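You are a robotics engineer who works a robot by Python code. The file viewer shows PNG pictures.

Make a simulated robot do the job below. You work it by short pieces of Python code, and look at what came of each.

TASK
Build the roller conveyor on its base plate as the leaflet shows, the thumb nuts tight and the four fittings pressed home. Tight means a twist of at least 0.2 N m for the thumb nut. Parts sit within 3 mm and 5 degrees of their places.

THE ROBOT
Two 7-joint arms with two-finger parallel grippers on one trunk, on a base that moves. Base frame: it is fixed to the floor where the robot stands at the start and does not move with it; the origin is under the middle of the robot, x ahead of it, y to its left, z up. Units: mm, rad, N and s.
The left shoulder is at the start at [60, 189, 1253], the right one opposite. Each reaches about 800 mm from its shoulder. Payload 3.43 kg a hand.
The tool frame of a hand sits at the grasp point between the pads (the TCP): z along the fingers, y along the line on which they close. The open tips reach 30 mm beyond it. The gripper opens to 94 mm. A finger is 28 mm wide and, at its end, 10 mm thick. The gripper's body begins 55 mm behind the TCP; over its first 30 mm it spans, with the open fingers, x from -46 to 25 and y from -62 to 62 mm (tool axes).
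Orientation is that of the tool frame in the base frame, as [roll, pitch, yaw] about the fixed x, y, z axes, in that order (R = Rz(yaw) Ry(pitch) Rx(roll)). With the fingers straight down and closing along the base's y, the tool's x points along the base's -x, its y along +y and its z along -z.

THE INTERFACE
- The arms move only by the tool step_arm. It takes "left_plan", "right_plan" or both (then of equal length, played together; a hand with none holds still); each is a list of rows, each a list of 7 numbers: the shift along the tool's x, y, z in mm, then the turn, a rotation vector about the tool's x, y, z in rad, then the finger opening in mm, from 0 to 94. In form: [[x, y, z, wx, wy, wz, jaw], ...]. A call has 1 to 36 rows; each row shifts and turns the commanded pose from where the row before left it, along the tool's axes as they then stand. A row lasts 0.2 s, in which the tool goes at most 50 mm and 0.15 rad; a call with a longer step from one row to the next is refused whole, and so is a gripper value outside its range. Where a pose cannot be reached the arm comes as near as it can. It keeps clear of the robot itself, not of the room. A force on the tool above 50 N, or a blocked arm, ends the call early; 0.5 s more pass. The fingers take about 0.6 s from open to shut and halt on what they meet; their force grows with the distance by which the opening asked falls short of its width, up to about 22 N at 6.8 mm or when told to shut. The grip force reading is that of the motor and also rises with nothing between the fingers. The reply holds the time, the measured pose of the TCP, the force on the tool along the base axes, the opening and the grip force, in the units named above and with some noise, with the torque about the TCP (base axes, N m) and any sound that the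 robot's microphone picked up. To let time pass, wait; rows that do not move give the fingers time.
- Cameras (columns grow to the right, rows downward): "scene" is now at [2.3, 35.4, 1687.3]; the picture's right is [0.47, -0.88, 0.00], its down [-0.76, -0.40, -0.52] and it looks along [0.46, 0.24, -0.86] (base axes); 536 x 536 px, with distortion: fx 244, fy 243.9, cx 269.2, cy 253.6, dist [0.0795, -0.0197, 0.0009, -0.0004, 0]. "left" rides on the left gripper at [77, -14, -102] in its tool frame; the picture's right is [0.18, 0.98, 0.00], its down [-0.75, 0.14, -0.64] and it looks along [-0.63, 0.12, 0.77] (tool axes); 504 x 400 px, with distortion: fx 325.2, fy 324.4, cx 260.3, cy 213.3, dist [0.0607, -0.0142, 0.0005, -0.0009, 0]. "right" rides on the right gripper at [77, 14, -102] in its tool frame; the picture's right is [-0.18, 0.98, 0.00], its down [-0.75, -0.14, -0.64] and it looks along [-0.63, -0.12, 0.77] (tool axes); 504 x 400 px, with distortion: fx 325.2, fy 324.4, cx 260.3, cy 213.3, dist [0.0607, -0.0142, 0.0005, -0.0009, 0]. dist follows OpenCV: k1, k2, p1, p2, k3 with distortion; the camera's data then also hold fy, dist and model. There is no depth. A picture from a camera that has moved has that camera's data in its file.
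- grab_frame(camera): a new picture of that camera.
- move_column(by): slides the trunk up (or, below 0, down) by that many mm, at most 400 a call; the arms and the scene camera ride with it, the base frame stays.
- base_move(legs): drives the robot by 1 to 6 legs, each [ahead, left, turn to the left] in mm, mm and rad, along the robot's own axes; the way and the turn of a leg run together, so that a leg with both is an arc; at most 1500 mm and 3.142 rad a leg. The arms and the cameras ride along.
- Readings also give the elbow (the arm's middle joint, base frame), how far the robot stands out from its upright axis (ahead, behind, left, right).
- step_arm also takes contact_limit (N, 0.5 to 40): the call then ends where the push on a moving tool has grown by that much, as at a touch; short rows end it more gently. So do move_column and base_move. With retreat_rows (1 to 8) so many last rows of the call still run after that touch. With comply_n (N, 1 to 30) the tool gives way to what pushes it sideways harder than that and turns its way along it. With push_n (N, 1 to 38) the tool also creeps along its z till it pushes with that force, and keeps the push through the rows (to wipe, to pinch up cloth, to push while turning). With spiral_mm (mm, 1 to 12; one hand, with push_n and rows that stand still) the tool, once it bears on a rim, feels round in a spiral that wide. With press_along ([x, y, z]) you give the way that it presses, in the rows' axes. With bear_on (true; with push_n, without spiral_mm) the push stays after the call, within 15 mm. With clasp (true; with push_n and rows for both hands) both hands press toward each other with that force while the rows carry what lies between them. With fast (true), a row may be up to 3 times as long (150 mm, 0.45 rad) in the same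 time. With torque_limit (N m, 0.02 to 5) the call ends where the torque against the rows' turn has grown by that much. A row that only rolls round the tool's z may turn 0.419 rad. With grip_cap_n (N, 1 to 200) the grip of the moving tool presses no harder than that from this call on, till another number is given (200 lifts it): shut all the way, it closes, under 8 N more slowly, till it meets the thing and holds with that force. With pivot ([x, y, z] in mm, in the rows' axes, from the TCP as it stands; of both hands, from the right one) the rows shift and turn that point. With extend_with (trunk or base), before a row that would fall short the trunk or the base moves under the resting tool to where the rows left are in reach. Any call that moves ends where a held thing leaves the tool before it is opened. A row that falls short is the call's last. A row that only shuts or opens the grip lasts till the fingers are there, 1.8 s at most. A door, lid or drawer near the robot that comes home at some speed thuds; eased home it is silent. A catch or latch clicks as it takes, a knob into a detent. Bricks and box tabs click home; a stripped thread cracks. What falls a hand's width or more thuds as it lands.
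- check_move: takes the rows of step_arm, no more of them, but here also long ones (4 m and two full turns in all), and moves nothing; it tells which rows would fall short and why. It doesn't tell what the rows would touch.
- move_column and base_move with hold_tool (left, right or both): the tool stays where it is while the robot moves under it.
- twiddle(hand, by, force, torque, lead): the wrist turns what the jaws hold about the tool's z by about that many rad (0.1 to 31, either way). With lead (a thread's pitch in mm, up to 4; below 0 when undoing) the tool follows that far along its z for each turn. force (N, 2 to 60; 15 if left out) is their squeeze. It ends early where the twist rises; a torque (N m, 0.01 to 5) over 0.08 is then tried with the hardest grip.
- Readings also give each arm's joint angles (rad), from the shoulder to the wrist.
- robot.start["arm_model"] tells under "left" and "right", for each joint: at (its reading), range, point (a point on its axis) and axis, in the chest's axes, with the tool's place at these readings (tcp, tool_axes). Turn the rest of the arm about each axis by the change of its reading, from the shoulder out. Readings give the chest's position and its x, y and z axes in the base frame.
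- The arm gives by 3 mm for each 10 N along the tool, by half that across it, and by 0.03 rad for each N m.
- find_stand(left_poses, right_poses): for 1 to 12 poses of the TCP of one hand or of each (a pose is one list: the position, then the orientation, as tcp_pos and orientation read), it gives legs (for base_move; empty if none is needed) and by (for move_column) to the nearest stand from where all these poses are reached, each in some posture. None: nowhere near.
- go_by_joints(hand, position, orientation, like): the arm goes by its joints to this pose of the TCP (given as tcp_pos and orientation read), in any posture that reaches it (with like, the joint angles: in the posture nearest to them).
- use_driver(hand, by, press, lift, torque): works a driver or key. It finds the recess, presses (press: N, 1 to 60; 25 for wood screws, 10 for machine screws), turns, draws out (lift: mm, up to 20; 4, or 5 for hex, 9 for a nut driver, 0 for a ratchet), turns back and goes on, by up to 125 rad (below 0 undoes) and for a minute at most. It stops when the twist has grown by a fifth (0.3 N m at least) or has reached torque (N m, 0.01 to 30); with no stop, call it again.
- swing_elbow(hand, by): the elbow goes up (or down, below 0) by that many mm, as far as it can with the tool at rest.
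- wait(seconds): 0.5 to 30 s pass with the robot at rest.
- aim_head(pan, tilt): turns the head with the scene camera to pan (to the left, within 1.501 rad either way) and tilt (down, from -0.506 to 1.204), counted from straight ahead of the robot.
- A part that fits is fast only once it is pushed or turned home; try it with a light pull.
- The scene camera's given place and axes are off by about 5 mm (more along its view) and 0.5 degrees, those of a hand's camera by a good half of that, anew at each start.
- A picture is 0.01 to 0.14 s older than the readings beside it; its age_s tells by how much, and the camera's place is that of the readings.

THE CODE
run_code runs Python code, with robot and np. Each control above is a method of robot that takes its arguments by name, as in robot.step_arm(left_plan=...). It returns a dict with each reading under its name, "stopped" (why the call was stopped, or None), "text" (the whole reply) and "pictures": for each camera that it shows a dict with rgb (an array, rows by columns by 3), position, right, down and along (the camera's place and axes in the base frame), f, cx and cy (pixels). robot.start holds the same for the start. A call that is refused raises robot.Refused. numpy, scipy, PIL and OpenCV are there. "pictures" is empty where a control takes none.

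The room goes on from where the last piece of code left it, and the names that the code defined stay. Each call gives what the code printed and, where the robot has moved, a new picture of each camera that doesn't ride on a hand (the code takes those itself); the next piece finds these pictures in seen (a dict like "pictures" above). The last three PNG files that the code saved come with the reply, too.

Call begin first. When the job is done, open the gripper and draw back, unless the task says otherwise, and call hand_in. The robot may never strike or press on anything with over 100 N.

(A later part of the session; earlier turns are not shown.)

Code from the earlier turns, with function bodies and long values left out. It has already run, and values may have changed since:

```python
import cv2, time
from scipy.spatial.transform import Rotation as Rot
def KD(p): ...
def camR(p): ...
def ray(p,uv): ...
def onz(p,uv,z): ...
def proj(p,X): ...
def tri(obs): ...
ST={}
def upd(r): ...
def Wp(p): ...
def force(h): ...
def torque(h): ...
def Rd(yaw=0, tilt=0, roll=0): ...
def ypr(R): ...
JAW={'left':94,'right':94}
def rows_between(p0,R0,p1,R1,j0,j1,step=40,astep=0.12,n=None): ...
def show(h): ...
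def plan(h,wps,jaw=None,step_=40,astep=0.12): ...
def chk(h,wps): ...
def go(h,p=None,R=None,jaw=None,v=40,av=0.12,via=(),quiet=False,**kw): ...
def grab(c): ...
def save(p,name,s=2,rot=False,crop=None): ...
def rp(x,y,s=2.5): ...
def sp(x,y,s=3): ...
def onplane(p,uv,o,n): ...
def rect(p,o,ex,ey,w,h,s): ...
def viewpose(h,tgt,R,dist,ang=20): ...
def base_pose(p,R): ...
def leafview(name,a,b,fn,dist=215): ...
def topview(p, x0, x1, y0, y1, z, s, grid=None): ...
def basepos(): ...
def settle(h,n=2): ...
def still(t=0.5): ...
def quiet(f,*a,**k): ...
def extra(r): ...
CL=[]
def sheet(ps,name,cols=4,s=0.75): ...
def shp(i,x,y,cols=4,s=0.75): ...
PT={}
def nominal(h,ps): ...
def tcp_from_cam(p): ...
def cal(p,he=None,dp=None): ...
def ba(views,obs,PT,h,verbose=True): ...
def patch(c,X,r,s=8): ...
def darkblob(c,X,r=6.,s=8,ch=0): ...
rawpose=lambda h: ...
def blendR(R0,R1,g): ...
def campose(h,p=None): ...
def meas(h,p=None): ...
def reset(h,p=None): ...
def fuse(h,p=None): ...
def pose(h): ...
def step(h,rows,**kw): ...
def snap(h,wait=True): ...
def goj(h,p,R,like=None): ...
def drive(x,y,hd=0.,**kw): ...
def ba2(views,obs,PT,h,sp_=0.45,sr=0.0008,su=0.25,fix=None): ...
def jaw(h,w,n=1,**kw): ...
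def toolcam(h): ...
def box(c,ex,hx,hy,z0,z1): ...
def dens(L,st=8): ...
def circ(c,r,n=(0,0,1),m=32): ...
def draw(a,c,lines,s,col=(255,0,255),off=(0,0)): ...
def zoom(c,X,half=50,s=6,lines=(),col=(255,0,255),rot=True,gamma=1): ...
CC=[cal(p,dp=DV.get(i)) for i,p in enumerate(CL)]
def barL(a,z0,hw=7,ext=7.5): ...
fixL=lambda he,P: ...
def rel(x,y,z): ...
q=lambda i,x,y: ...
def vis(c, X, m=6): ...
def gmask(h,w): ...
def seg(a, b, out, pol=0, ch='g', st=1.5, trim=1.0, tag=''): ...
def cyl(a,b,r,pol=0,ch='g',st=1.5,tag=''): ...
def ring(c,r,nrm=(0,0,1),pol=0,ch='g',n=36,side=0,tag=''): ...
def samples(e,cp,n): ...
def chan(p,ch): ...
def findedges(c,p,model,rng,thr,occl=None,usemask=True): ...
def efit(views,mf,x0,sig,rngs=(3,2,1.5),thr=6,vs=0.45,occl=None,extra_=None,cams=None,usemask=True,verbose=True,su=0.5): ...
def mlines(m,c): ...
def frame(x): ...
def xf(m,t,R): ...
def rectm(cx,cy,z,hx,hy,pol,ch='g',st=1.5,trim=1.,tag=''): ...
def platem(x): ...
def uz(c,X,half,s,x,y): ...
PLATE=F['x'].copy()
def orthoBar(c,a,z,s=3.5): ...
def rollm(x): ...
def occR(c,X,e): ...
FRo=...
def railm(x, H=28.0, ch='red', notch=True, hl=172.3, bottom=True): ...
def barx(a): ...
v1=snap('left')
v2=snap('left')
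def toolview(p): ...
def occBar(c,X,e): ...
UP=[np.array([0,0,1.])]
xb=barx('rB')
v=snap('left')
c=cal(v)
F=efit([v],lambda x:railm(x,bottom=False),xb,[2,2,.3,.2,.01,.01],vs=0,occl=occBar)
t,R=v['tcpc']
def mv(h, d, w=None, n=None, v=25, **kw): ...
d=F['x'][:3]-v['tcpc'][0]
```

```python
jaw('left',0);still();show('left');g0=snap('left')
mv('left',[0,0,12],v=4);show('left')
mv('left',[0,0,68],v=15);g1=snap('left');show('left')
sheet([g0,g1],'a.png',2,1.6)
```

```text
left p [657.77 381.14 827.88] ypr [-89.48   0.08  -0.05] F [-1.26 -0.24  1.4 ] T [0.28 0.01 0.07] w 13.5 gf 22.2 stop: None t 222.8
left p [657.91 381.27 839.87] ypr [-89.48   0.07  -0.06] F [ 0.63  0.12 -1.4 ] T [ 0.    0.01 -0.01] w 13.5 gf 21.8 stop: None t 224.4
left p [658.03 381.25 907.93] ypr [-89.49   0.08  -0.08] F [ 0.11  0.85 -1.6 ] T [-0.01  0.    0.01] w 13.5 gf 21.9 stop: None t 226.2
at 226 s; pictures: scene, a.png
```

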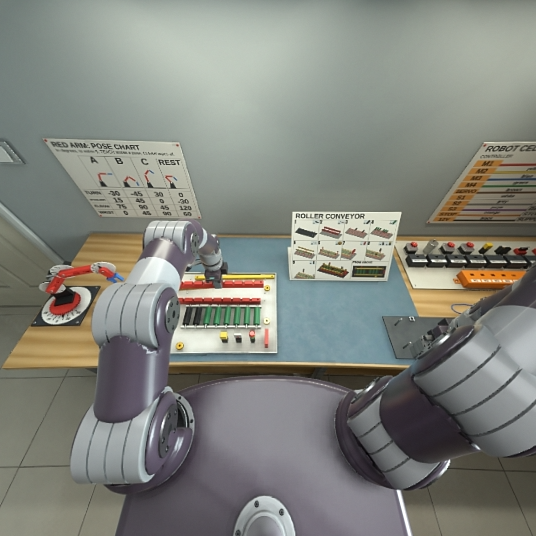

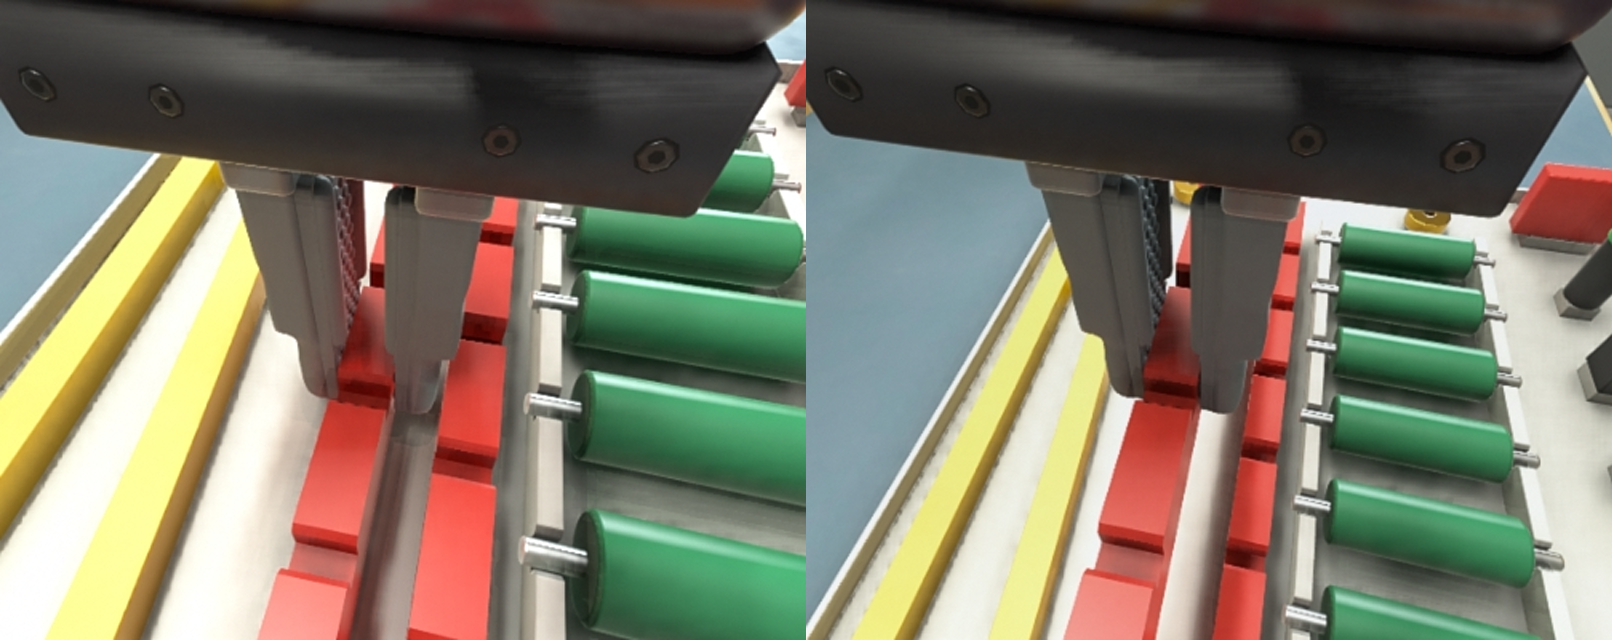

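```python
go('left',rel(430,150,985),Rd(-90),via=[((655,381,985),Rd(-90))],v=30)
drive(70,-490)
def PW(loc):
    t,R=frame(PLATE[:6]);return t+R@np.array(loc,float)
STUD={k:PW((a*42,b*162.3,57)) for k,(a,b) in dict(FL=(-1,1),FR=(-1,-1),BL=(1,1),BR=(1,-1)).items()};print(STUD)
RP=frame(PLATE[:6])[1]
tg=PW((42,0,57+25+28+14.4))
go('left',tg,RP@Rd(-90),via=[((tg[0],tg[1],975),Rd(-90))],v=25)
h1=snap('left');print(ST['left_joint angles'],ST['right_joint angles']);show('right')
save(h1,'a.png',2.5,True)
for pos,R in [((520,-650,900),Rd(0,0)),((540,-690,880),Rd(90,0)),((540,-700,870),Rd(90,20)),((470,-640,880),Rd(0,20))]: print(chk('right',[(pos,R)])[:200])
```

```text
>> stopped in row 3 (left hand): the held thing left the tool; the commanded pose is now the measured one
left p [656.83 381.72 948.07] ypr [-89.5    0.     0.06] F [-0.48  0.59 -0.1 ] T [-0.02  0.03  0.02] w 0.0 gf 18.3 stop: stopped in row 3 (left hand): the held thing left the tool; the commanded pose is now the measured one t 227.2
base [  59.76 -496.41] -0.52 None 231.5
{'FL': array([ 454.82, -290.66,  845.71]), 'FR': array([ 455.4 , -615.25,  843.66]), 'BL': array([ 538.82, -290.51,  845.71]), 'BR': array([ 539.4 , -615.1 ,  843.67])}
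left p [ 539.44 -453.63  911.35] ypr [-90.02  -0.31  -0.05] F [ 0.29  0.98 -0.3 ] T [ 0.01 -0.02 -0.03] w 0.0 gf 17.2 stop: None t 233.8
[-0.323, 0.864, 0.592, 1.196, -0.009, 0.489, -1.232] [0.97, 0.272, 0.702, 1.798, 0.019, 0.37, -0.997]
right p [ 300.82 -955.64 1020.47] ypr [-0.07  0.23  0.19] F [-0.   -0.22  0.5 ] T [-0.   -0.02 -0.02] w 93.8 gf 0.0 stop: None t 234.3
every row is in reach
every row is in reach
every row is in reach
right hand would fall short: row 1 (row 1: joint 3 at its end (1 is at the shoulder); short by 78.0 mm and 0.07 rad; another posture of the arm reaches the last pose; with extend_with the robot looks
at 234 s; pictures: scene, a.png
```

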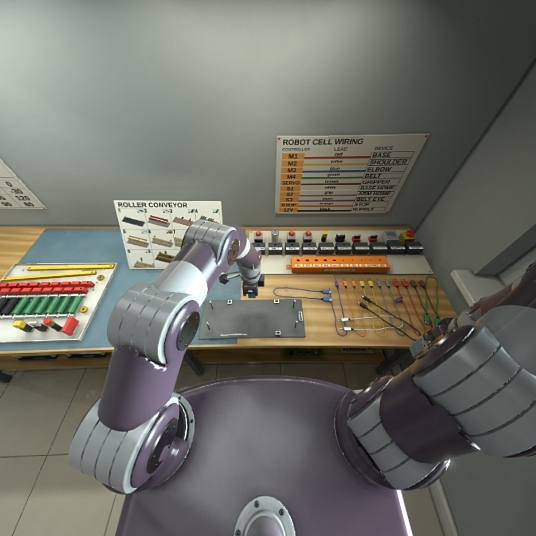

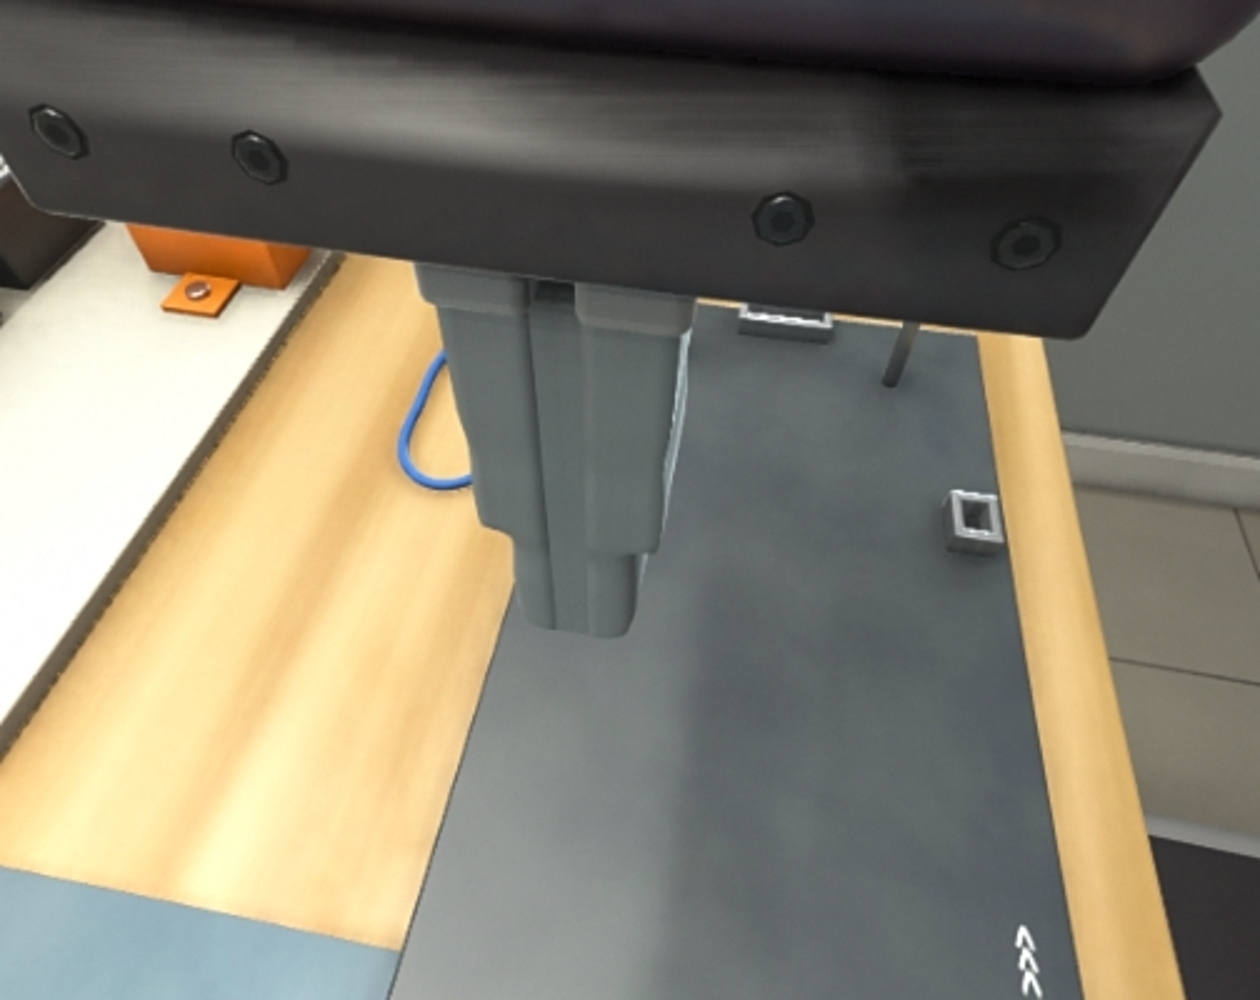

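```python
print(list(ST.keys()))
LOG=[]
_step=step
class Halt(Exception): pass
def step(h,rows,ok=False,**kw):
    r=_step(h,rows,**kw);LOG.append((rows,kw,r['text']))
    s=r['stopped']
    if s and not ok and not(('contact_limit' in kw or 'torque_limit' in kw or 'push_n' in kw) and 'left the tool' not in s):
        show(h);raise Halt(s)
    if 'out of reach' in r['text'] and not ok: show(h);raise Halt('reach')
    return r
go('left',rel(430,150,1010),Rd(-90),jaw=94)
drive(135,200)
go('left',(640,400,1010),Rd(-90));a=snap('left')
go('left',(580,400,1040),Rd(0));b=snap('left')
save(a,'a.png',2.5,True);save(b,'b.png',2.5,True)
sheet([zoom(g0,(252,130),(70,130),4),zoom(g1,(252,130),(70,130),4)],'c.png',2,1)
```

```text
['stopped', 'text', 't', 'left_tcp_pos', 'left_orientation', 'left_force', 'left_torque', 'left_gripper_width', 'left_grasp_force', 'left_joint angles', 'left_elbow', 'right_tcp_pos', 'right_orientation', 'right_force', 'right_torque', 'right_gripper_width', 'right_grasp_force', 'right_joint angles', 'right_elbow', 'trunk travel left (down, up)', 'robot x, y, heading', 'stands out', 'chest position', 'chest axes', 'head pan, tilt', "right joints allow a turn about the tool's z of", 'right hand out of reach, approached as far as the arm can', "left joints allow a turn about the tool's z of", 'left_mean force', 'right_mean force', 'stopped in row 3 (left hand)']
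left p [ 489.5  -345.81 1009.73] ypr [-90.03  -0.03   0.02] F [ 0.26 -0.59  1.1 ] T [-0.    0.01  0.01] w 94.1 gf 0.0 stop: None t 236.1
base [133.57 209.71] -0.11 None 240.6
left p [ 639.78  400.53 1010.67] ypr [-90.12   0.07   0.02] F [ 0.63  0.12 -0.8 ] T [-0.03 -0.04 -0.01] w 94.1 gf 0.1 stop: None t 241.7
left p [ 580.84  399.08 1039.15] ypr [0.23 0.01 0.  ] F [-0.56 -1.06 -0.6 ] T [ 0.02  0.01 -0.03] w 94.1 gf 0.0 stop: None t 245.5
at 246 s; pictures: scene, a.png, b.png, c.png
```

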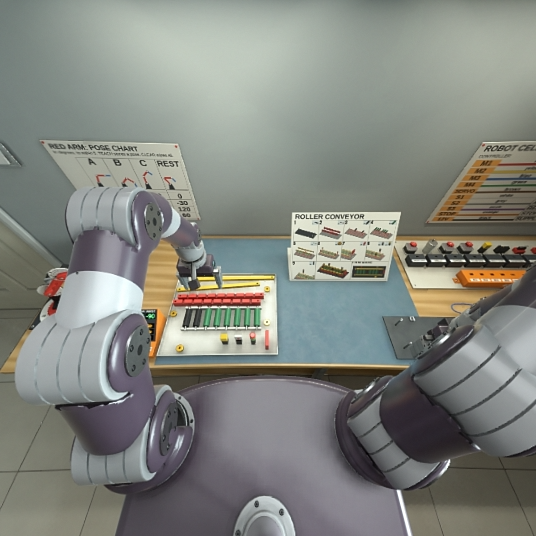

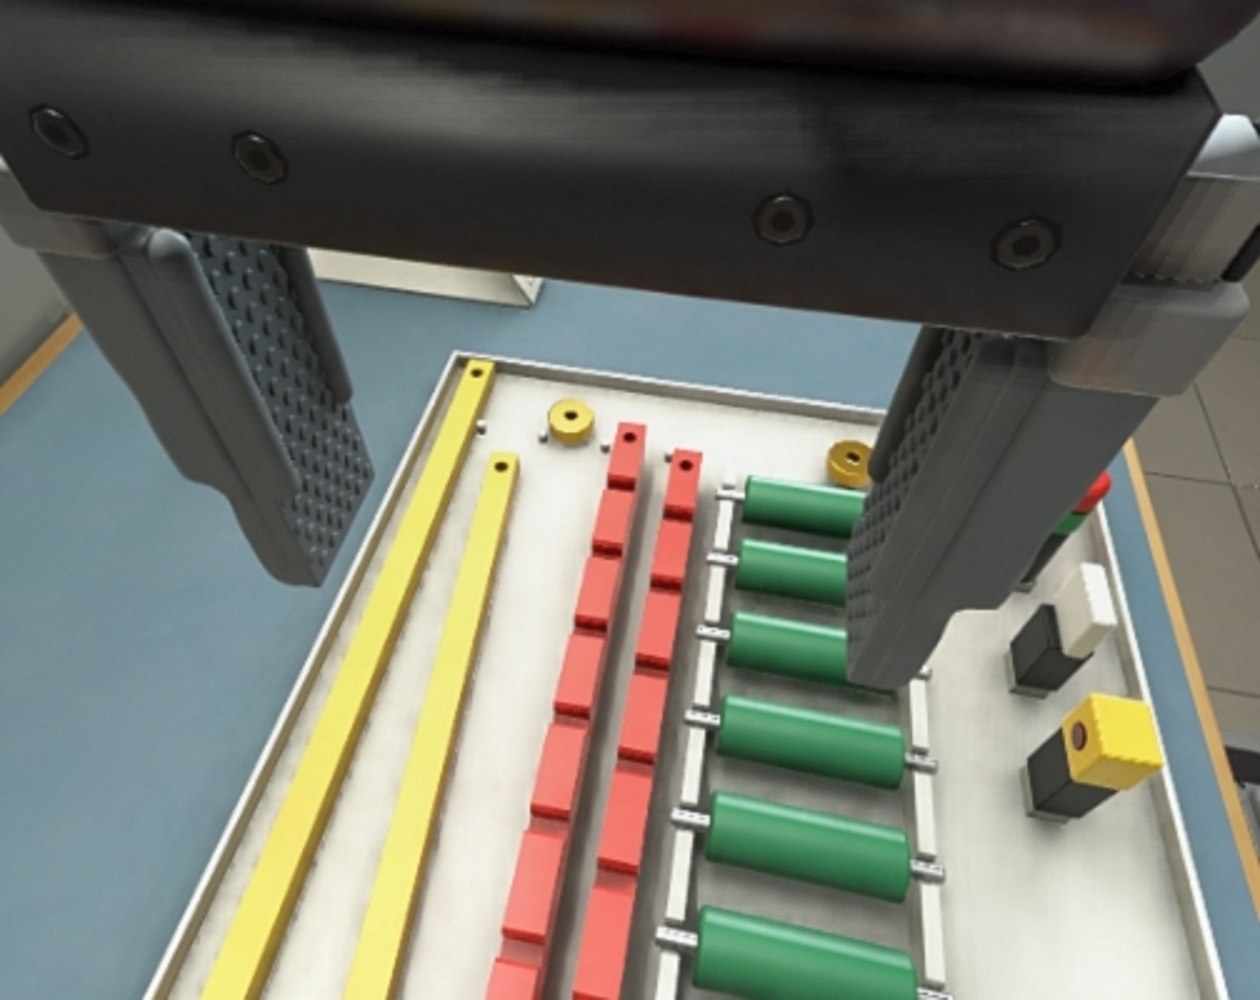

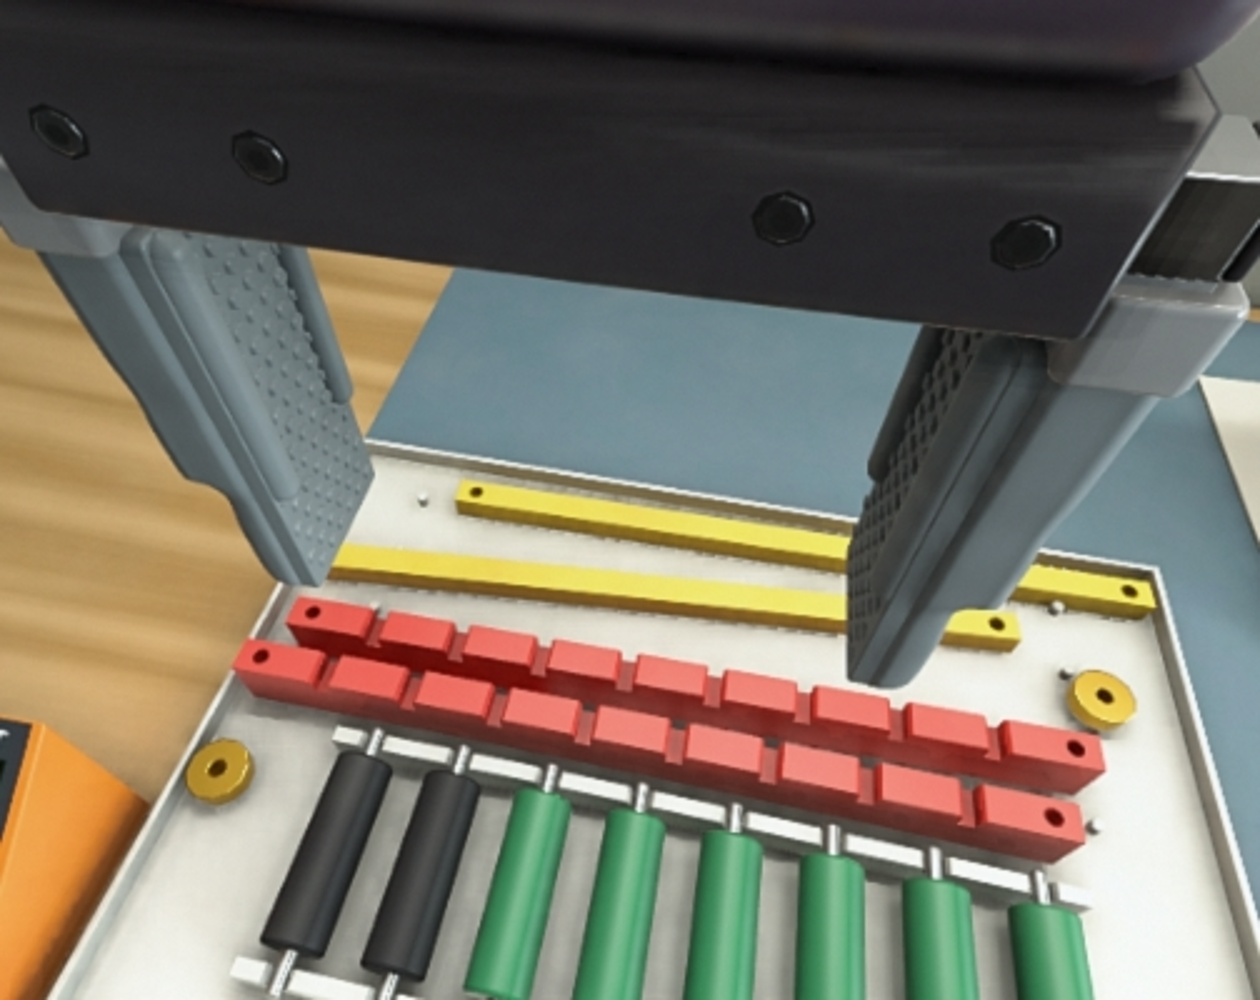

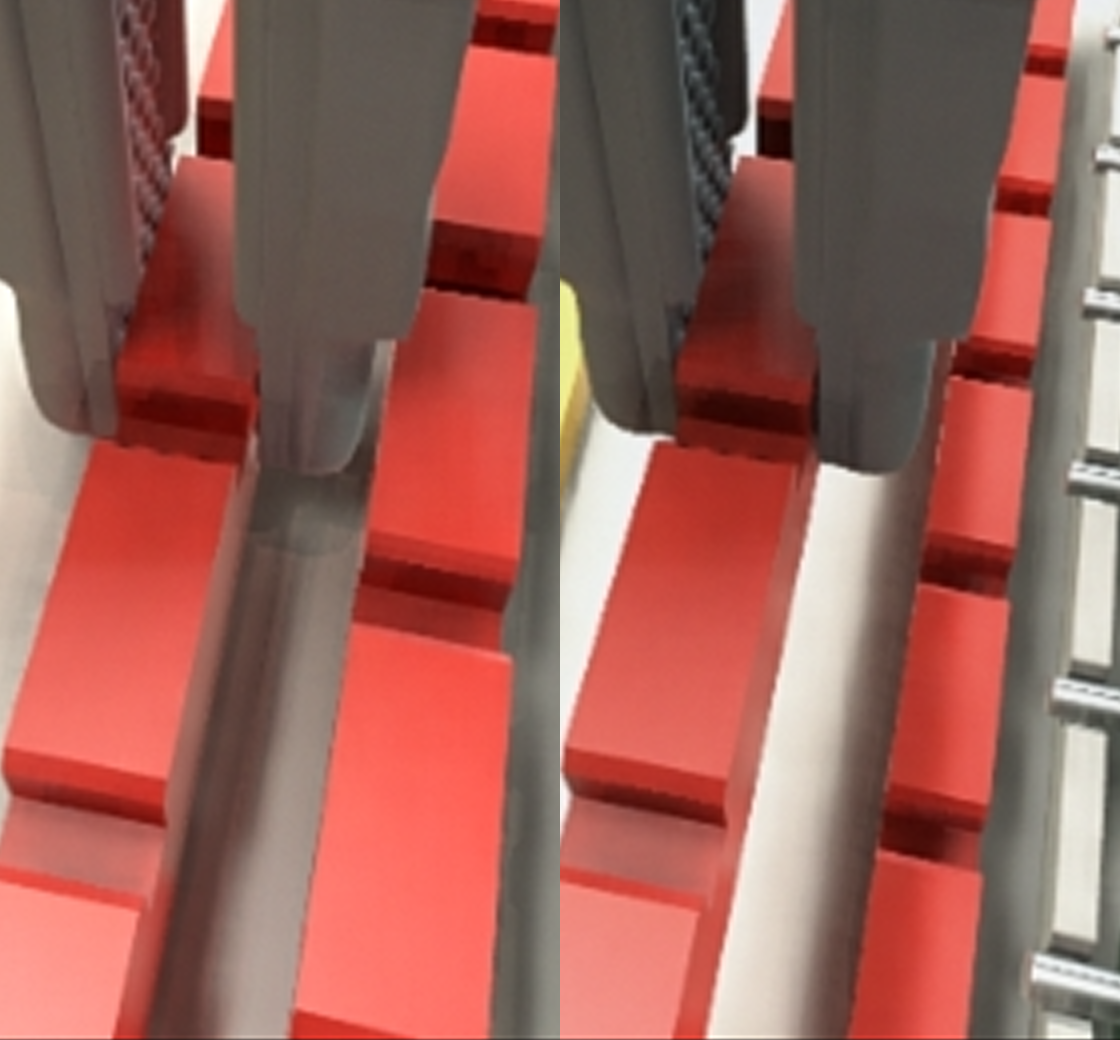

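```python
def holes(views,keys,r=6.):
    for k in keys:
        o=[]
        for v in views:
            c=cal(v)
            if not vis(c,PT[k],8).all(): continue
            b=darkblob(c,PT[k],r)
            if b is not None:o.append(b[0]-PT[k])
        print(k,np.round(o,2).tolist())
holes([a,b],['rAl','rAr','rBl','rBr','yAl','yAr','yBl','yBr'])
cb=cal(b)
ims=[]
for k in['rBl','rBr','rAl','rAr']:
    im=patch(cb,PT[k],15,10).copy();cv2.drawMarker(im,(150,150),(0,255,255),0,20,1);ims.append(im)
sheet(ims,'a.png',4,1)
```

```text
rAl [[-0.24, -0.48, 0.0]]
rAr [[0.49, -0.33, 0.0], [-0.36, 0.02, 0.0]]
rBl [[-1.02, 0.38, 0.0]]
rBr [[-0.12, 0.44, 0.0], [-1.11, 0.98, 0.0]]
yAl []
yAr [[0.29, -0.26, 0.0]]
yBl [[-0.67, -0.51, 0.0]]
yBr [[0.53, -0.13, 0.0], [-0.81, 0.29, 0.0]]
at 246 s; pictures: a.png
```

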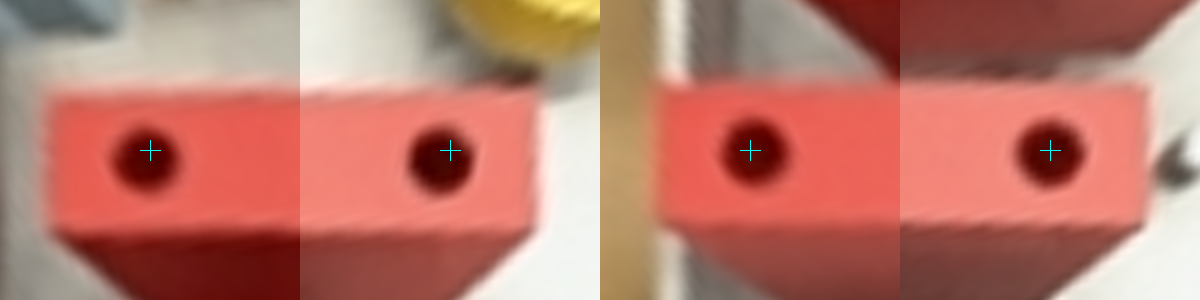

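```python
PT['rBl']+=[-0.72,0.85,0];PT['rBr']+=[-0.68,0.85,0]
def railm(x,H=28.,ch='red',notch=True,hl=172.3,bottom=True,cross=True):
    m=[];ys=[-hl]+[k*38+d for k in np.arange(-3.5,4) for d in(-4.5,4.5)]+[hl] if notch else[-hl,hl]
    for a,b in zip(ys[::2],ys[1::2]):
        for s in(1,-1): m.append(seg((s*7,a,0),(s*7,b,0),(s,0,0),0,ch,2.5,2,('top',s)))
        for y,s in((a,-1),(b,1)):
            if cross or abs(y)==hl: m.append(seg((-7,y,0),(7,y,0),(0,s,0),1 if abs(y)<hl else 0,'g' if abs(y)<hl else ch,1.5,2,('cross',s,abs(y)<hl)))
    if bottom:
        for s in(1,-1): m.append(seg((s*7,-hl,-H),(s*7,hl,-H),(s,0,-1),1,ch,3,2,('bot',s)))
    for s in(1,-1): m.append(ring((0,s*162.3,0),3.25,pol=-1,ch='r',n=20,tag=('hole',s)))
    return xf(m,*frame(x[:6]))
xb=barx('rB')
go('left',(xb[0],xb[1],813.6+36),Rd(-90+xb[3]),jaw=17.8,via=[((xb[0],xb[1],900),Rd(-90+xb[3]))],v=25)
v=snap('left');c=cal(v)
F=efit([v],lambda x:railm(x,bottom=False),xb,[2,.5,.3,.2,.01,.01],vs=0,occl=occBar,rngs=(2,1.5,1))
t,R=v['tcpc'];d=F['x'][:3]-t;print('rail in tool',R.T@d,'w',v['w'])
mv('left',[d[0]+0.2,xb[1]-pose('left')[0][1],0])
mv('left',[0,0,-(d[2]*-1-13)],v=4,contact_limit=4);show('left')
```

```text
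left p [656.67 382.36 850.05] ypr [-89.59  -0.24   0.06] F [0.32 0.17 0.  ] T [ 0.03 -0.04  0.04] w 17.3 gf 0.2 stop: None t 250.3
fit [656.36 381.52 813.68   0.46  -0.    -0.  ] sd [0.06 0.09 0.23 0.07 0.01 0.01] n [56] mad 0.107 inl 1.0
rail in tool [-1.08 -0.36 36.45] w 17.3
left p [656.66 381.24 826.89] ypr [-89.63  -0.23   0.03] F [-0.3  0.5  0.1] T [ 0.02 -0.    0.03] w 17.3 gf 0.2 stop: None t 252.8
at 253 s; pictures: scene
```

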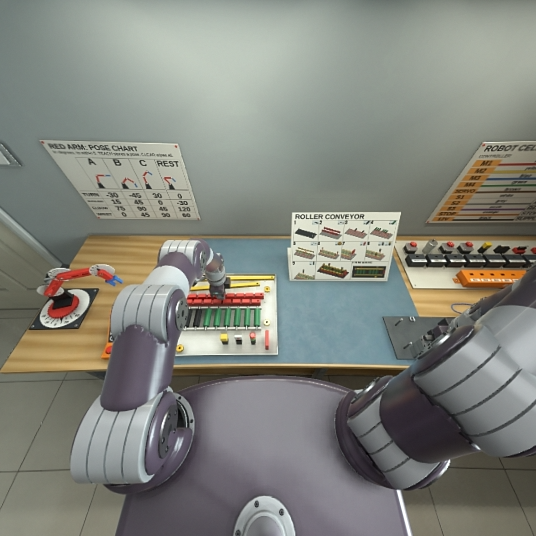

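```python
jaw('left',0);still();show('left');g0=snap('left')
mv('left',[0,0,3],v=4);still(3);show('left');print(ST['left_mean force'])
p0,R0=pose('left')
go('left',p0+[0,0,26],R0,v=30);print(LOG[-1][0]);go('left',p0,R0,v=30)
go('left',p0+[0,0,3],Rd(-89.6),v=30)
g1=snap('left')
sheet([zoom(g0,(252,130),(70,130),4),zoom(g1,(252,130),(70,130),4)],'c.png',2,1)
print(JAW)
```

```text
left p [656.66 381.24 826.89] ypr [-89.63  -0.23   0.03] F [ 0.12 -0.63 -0.1 ] T [0.21 0.01 0.03] w 13.6 gf 21.6 stop: None t 253.9
   (pose re-synced)
left p [656.98 380.81 828.46] ypr [-89.54   0.26  -0.08] F [-0.46 -0.44 -1.3 ] T [-0.   -0.01  0.  ] w 13.6 gf 21.9 stop: None t 257.9
[-0.01, 0.13, -1.39]
left p [657.55 381.06 854.43] ypr [-89.59   0.25  -0.11] F [ 0.98 -0.07 -1.5 ] T [0.03 0.03 0.  ] w 13.6 gf 21.7 stop: None t 258.7
[[-0.1181203756597157, -0.03547887497455719, -25.99970747578298, 0.0, 0.0, 0.0, 0.0]]
left p [656.48 380.76 828.66] ypr [-89.56   0.27  -0.04] F [ 0.39 -0.55 -0.9 ] T [-0.01  0.    0.01] w 13.6 gf 22.2 stop: None t 259.5
left p [656.51 380.82 831.82] ypr [-89.62  -0.13  -0.03] F [ 0.07  0.98 -1.8 ] T [-0.   -0.02 -0.04] w 13.6 gf 22.1 stop: None t 260.2
{'left': 0.0, 'right': 94.0}
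at 261 s; pictures: scene, c.png
```

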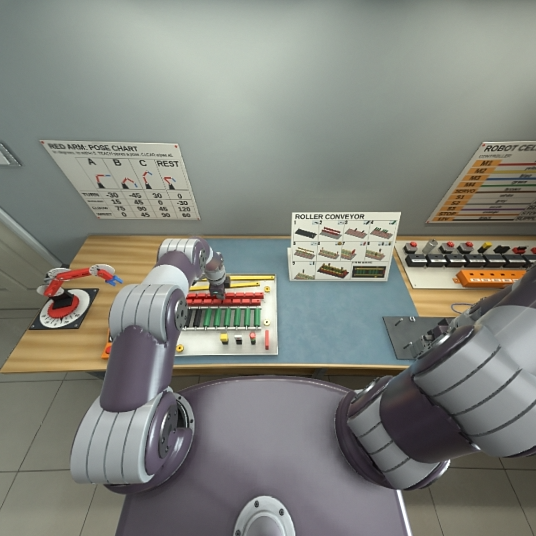

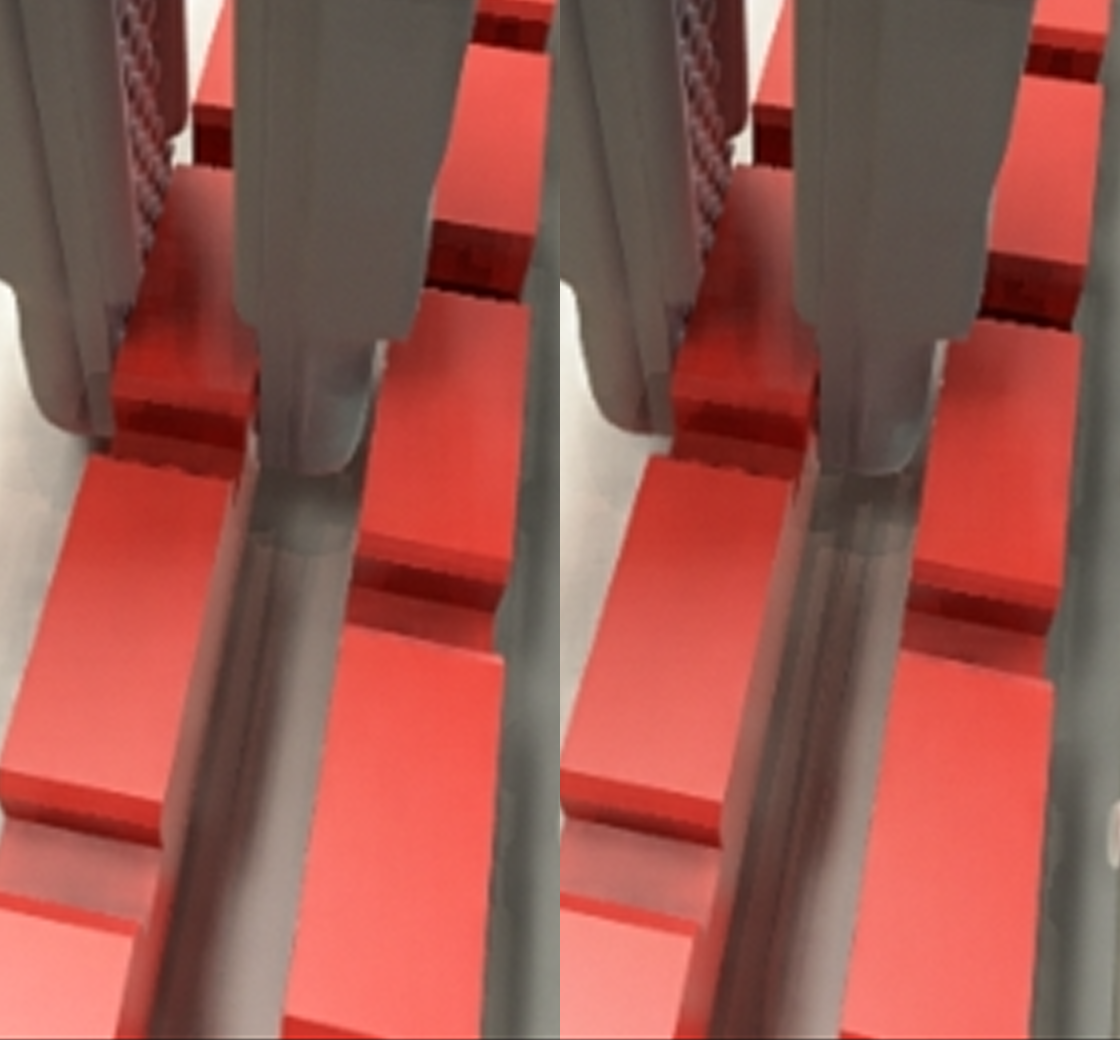

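```python
_drive=drive
def drive(x,y,hd=0.,**kw):
    r=_drive(x,y,hd,**kw)
    if r['stopped']: raise Halt(r['stopped'])
    return r
mv('left',[0,0,40],v=10);show('left')
go('left',(610,381,912),Rd(-90),v=12)
drive(70,-490);show('left')
tg=PW((42,0,57+22+28+13))
go('left',tg,RP@Rd(-90),v=15)
h1=snap('left');print(ST['left_joint angles'],ST['right_joint angles']);show('right')
save(h1,'a.png',2.5,True)
```

```text
left p [656.54 380.75 871.83] ypr [-89.58  -0.22  -0.01] F [-0.63 -0.12 -0.5 ] T [-0.01 -0.03  0.01] w 13.6 gf 22.1 stop: None t 261.8
left p [609.81 381.04 911.97] ypr [-90.06   0.05   0.07] F [ 0.33  0.84 -1.3 ] T [ 0.01 -0.02 -0.01] w 13.6 gf 22.1 stop: None t 263.4
base [  66.96 -496.7 ] -0.06 None 267.9
left p [ 546.14 -319.86  912.36] ypr [-90.2    0.21   0.11] F [-0.11 -0.85 -0.6 ] T [ 0.    0.01 -0.02] w 13.6 gf 21.8 stop: None t 267.9
left p [ 539.01 -452.96  907.89] ypr [-89.97  -0.34  -0.04] F [-0.82 -0.92 -1.3 ] T [-0.    0.01 -0.02] w 13.6 gf 21.7 stop: None t 270.2
[-0.339, 0.852, 0.604, 1.227, -0.009, 0.459, -1.223] [0.972, 0.272, 0.702, 1.798, 0.019, 0.37, -0.997]
right p [ 313.54 -952.82 1020.13] ypr [0.28 0.25 0.24] F [-0.72 -0.3  -0.4 ] T [ 0.02 -0.02  0.  ] w 93.8 gf 0.2 stop: None t 270.7
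at 271 s; pictures: scene, a.png
```

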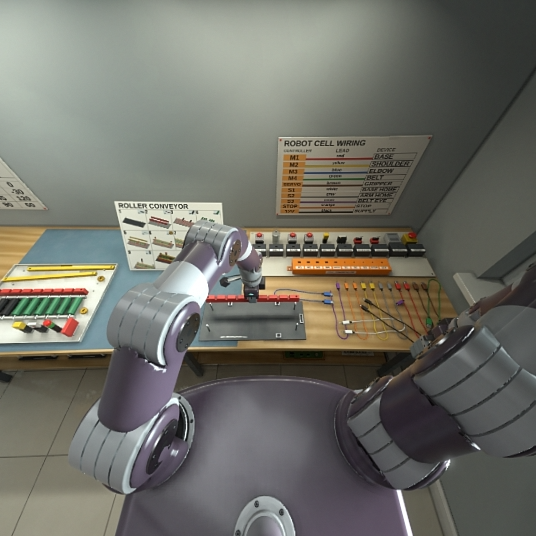

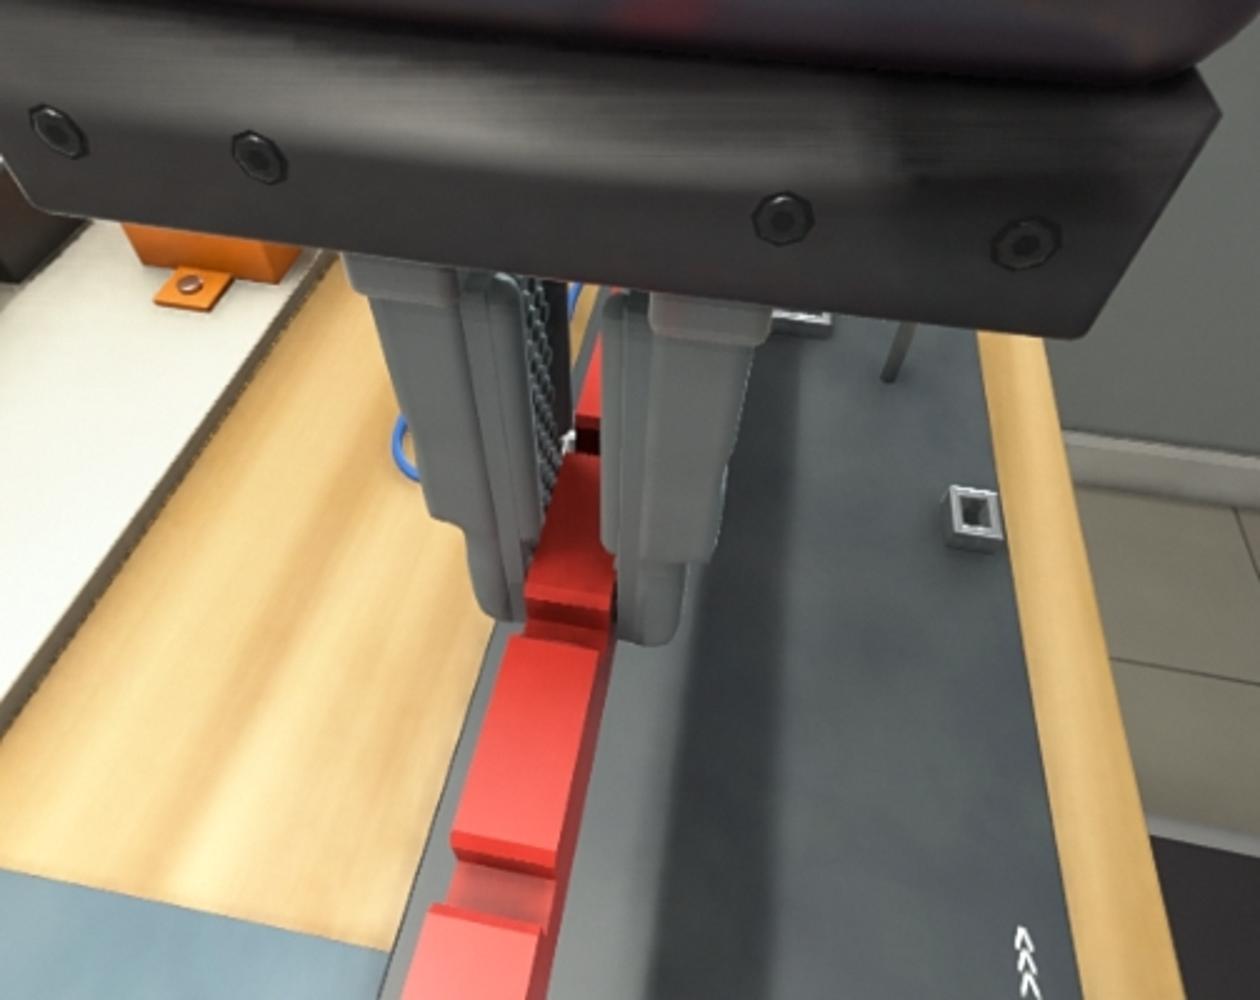

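```python
mv('left',[0,0,-16],v=8);show('left')
go('right',(480,-720,960),Rd(0),via=[((420,-850,990),Rd(0))])
go('right',(495,-630,900),Rd(0));oB=snap('right')
go('right',(525,-655,895),Rd(90),via=[((495,-665,925),Rd(0)),((510,-665,925),Rd(90))]);oA=snap('right')
h1=snap('left')
save(oB,'a.png',2.5,True);save(oA,'b.png',2.5,True)
```

```text
left p [ 539.14 -453.02  891.65] ypr [-90.    -0.31  -0.02] F [ 0.19  0.58 -0.8 ] T [ 0.    0.01 -0.01] w 13.6 gf 22.0 stop: None t 271.5
   (pose re-synced)
right p [ 479.78 -721.31  960.15] ypr [-0.28  0.06 -0.36] F [-0.44  0.46 -0.1 ] T [ 0.    0.02 -0.01] w 93.8 gf 0.1 stop: None t 273.5
right p [ 495.   -629.75  899.89] ypr [ 0.02 -0.08  0.06] F [ 0.08 -0.27  0.  ] T [-0.01 -0.    0.02] w 93.8 gf 0.1 stop: None t 274.5
   (pose re-synced)
right p [ 524.51 -653.05  895.65] ypr [90.45  0.26  0.16] F [0.33 0.84 0.  ] T [ 0.02 -0.01  0.04] w 93.8 gf 0.0 stop: None t 278.9
at 280 s; pictures: scene, a.png, b.png
```

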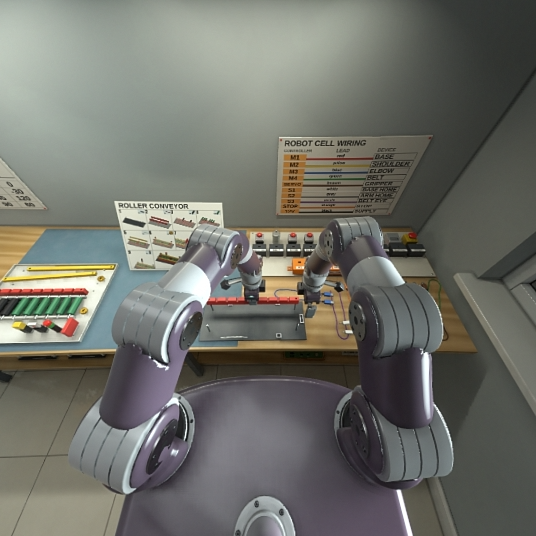

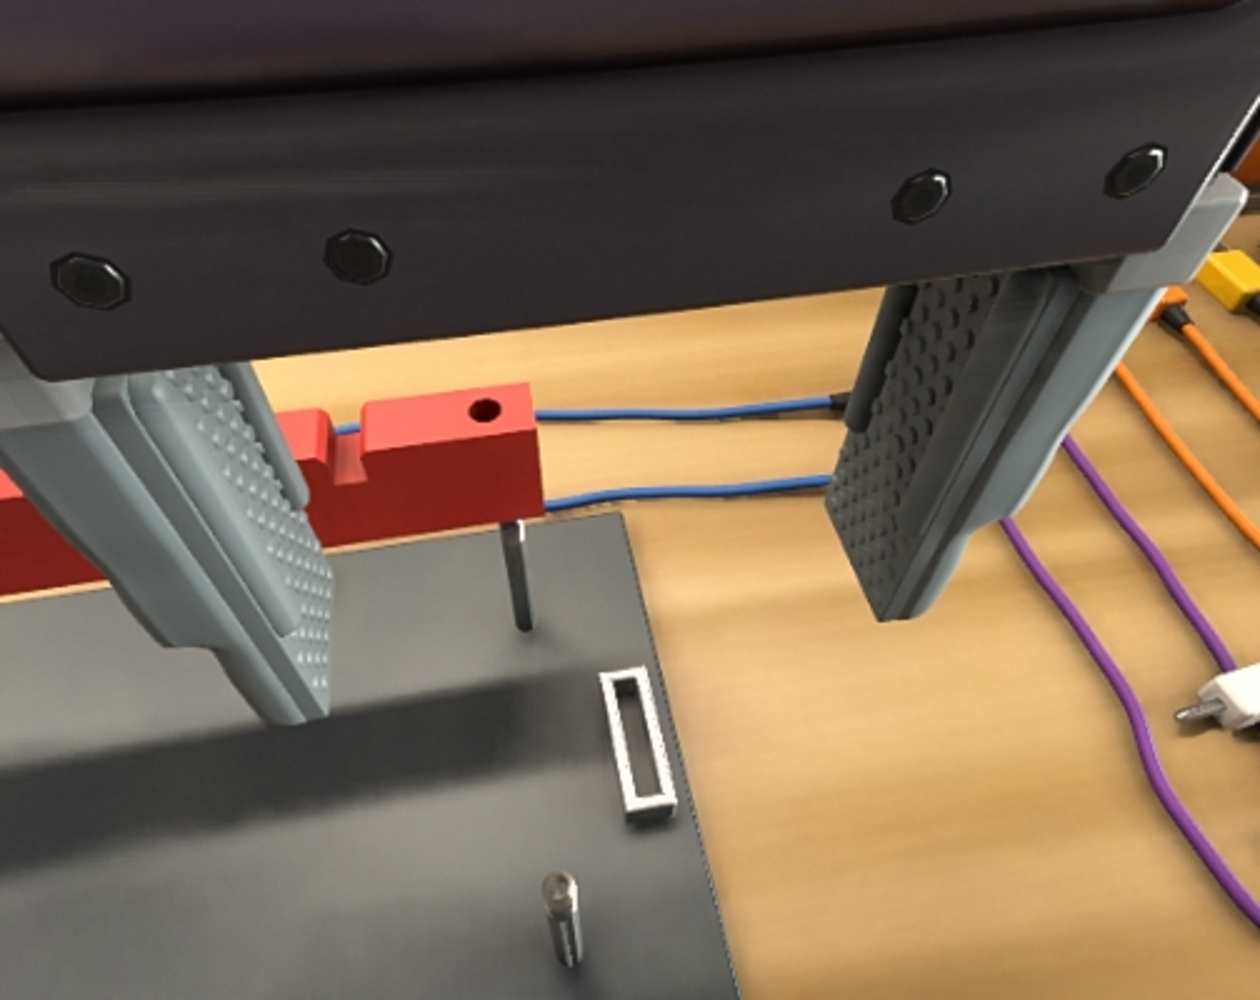

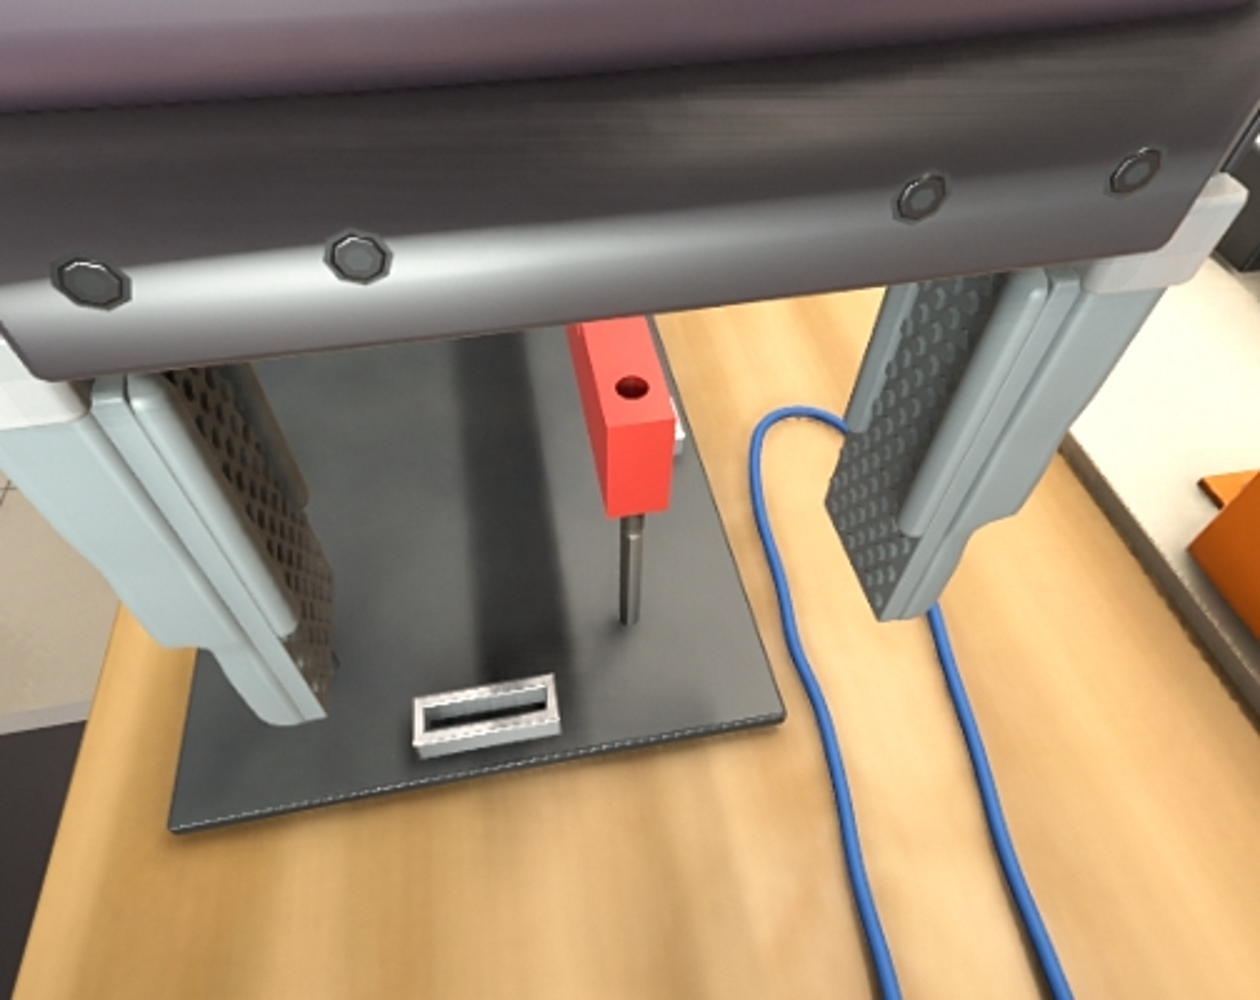

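```python
def hits(cp,X,t,R,lo,hi,eps=0.3):
    a=(X-t)@R;b=(cp-t)@R;d=b-a;lo=np.array(lo)+eps;hi=np.array(hi)-eps
    with np.errstate(divide='ignore',invalid='ignore'):
        t1=(lo-a)/d;t2=(hi-a)/d
    tn=np.minimum(t1,t2).max(1);tf=np.maximum(t1,t2).min(1)
    return (tn<tf)&(tf>0)&(tn<1)
def barm(x,H=28.,ch='red',notch=True,cross=True):
    hl=172.3;m=railm(np.zeros(6),H,ch,notch,cross=cross)
    for s in(1,-1):
        m.append(seg((-7,s*hl,-H),(7,s*hl,-H),(0,s,-1),1,ch,1.2,1.5,('ebot',s)))
        for a in(1,-1): m.append(seg((a*7,s*hl,0),(a*7,s*hl,-H),(a,s,0),1,ch,1.5,1.5,('vert',a,s)))
    return xf(m,*frame(x[:6]))
def silh(c,X,e,t,R):
    # for box edges found by colour: keep only silhouette edges
    v=(c['position']-X)@R;g=e['tag']
    if g[0]=='top': return (v[:,0]*g[1]<-0.5)
    if g[0]=='bot': return (v[:,0]*g[1]>1)
    if g[0]=='ebot': return (v[:,1]*g[1]>1)
    if g[0]=='vert': return (v[:,0]*g[1]>0)^(v[:,1]*g[2]>0)
    if g[0]=='cross': return (v[:,1]*g[1]>0) if g[2] else (v[:,1]*g[1]<0)
    return np.ones(len(X),bool)
def platem2(x4):
    x=PLATE.copy();x[:4]=x4;m=platem(x);t,R=frame(x[:6])
    m+=xf([seg((-77.9,-197,0),(-77.9,197,0),(-1,0,0),-1,st=6,tag='ef')],t,R)
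    return m
BOXES=[]
def barfit(views,xb,H=28.,ch='red',notch=True,sigb=(2,2,1.5,.4,.5,.15),sigp=(1,1,.5,.1),rngs=(3,2,1.3),cross=True,vs=0.45):
    tb,Rb=frame(xb);tp=frame(PLATE[:6])[0]
    def occ(c,X,e):
        g=e['tag']
        if isinstance(g,tuple): return silh(c,X,e,tb,Rb)
        ok=~hits(c['position'],X,tb,Rb,(-9,-174,-H-2),(9,174,2))
        for b in BOXES: ok&=~hits(c['position'],X,*b)
        if g=='e': ok&=c['position'][0]<tp[0]+78
        if g=='ef': ok&=c['position'][0]>tp[0]-76
        return ok
    mf=lambda x:barm(x[:6],H,ch,notch,cross)+platem2(x[6:10])
    F=efit(views,mf,np.r_[xb,PLATE[:4]],np.r_[sigb,sigp],rngs=rngs,occl=occ,vs=vs);F['mf']=mf
    tb,Rb=frame(F['x'][:6]);x=PLATE.copy();x[:4]=F['x'][6:10];tp,Rp=frame(x[:6])
    side=np.sign((tb-tp)[0]);err=[]
    for s in(1,-1): err.append(tp+Rp@[side*42,s*162.3,57]-(tb+Rb@[0,s*162.3,-H]))
    F['err']=np.array(err);print('stud - hole  L',err[0],'R',err[1]);return F
def drawE(F,i,view,X,half,s):
    c=F['cams'][i];a=zoom(c,X,half,s,mlines(F['mf'](F['x']),c),rot=False);u=proj(c,np.array(X,float)) if len(X)==3 else np.array(X);hx,hy=(half,half) if np.isscalar(half) else half
    for e in F['E'][i]: cv2.circle(a,(int(round((e[2]-int(u[0]-hx)+.5)*s-.5)),int(round((e[3]-int(u[1]-hy)+.5)*s-.5))),1,(0,255,0),-1)
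    return np.ascontiguousarray(a[::-1,::-1])
def heldx(v,dz):
    t,R=v['tcpc'];Rb=R@Rd(-90).T;a=Rot.from_matrix(Rb).as_euler('zxy',degrees=True);return np.r_[t+R@[0,0,dz],a]
views=[oA,oB,h1];xb=heldx(h1,13);print(xb)
F=barfit(views,xb);print(F['dv'])
sheet([drawE(F,i,views[i],(252,140),(150,135),3) for i in range(3)],'a.png',2,1)
```

```text
[ 539.11 -452.97  878.83   -0.03    0.25    0.06]
fit [ 538.7  -451.34  879.75    0.      0.48    0.22  497.16 -452.71  787.79    0.07] sd [0.26 0.26 0.34 0.04 0.1  0.1  0.26 0.25 0.24 0.03] n [220, 245, 159] mad 0.143 inl 0.94
stud - hole  L [ 0.35 -1.9  -7.29] R [ 0.77 -1.91 -6.62]
[[ 0.42 -0.11 -0.64]
 [-0.06 -0.32  0.5 ]
 [-0.35  0.38 -0.02]]
at 280 s; pictures: a.png
```

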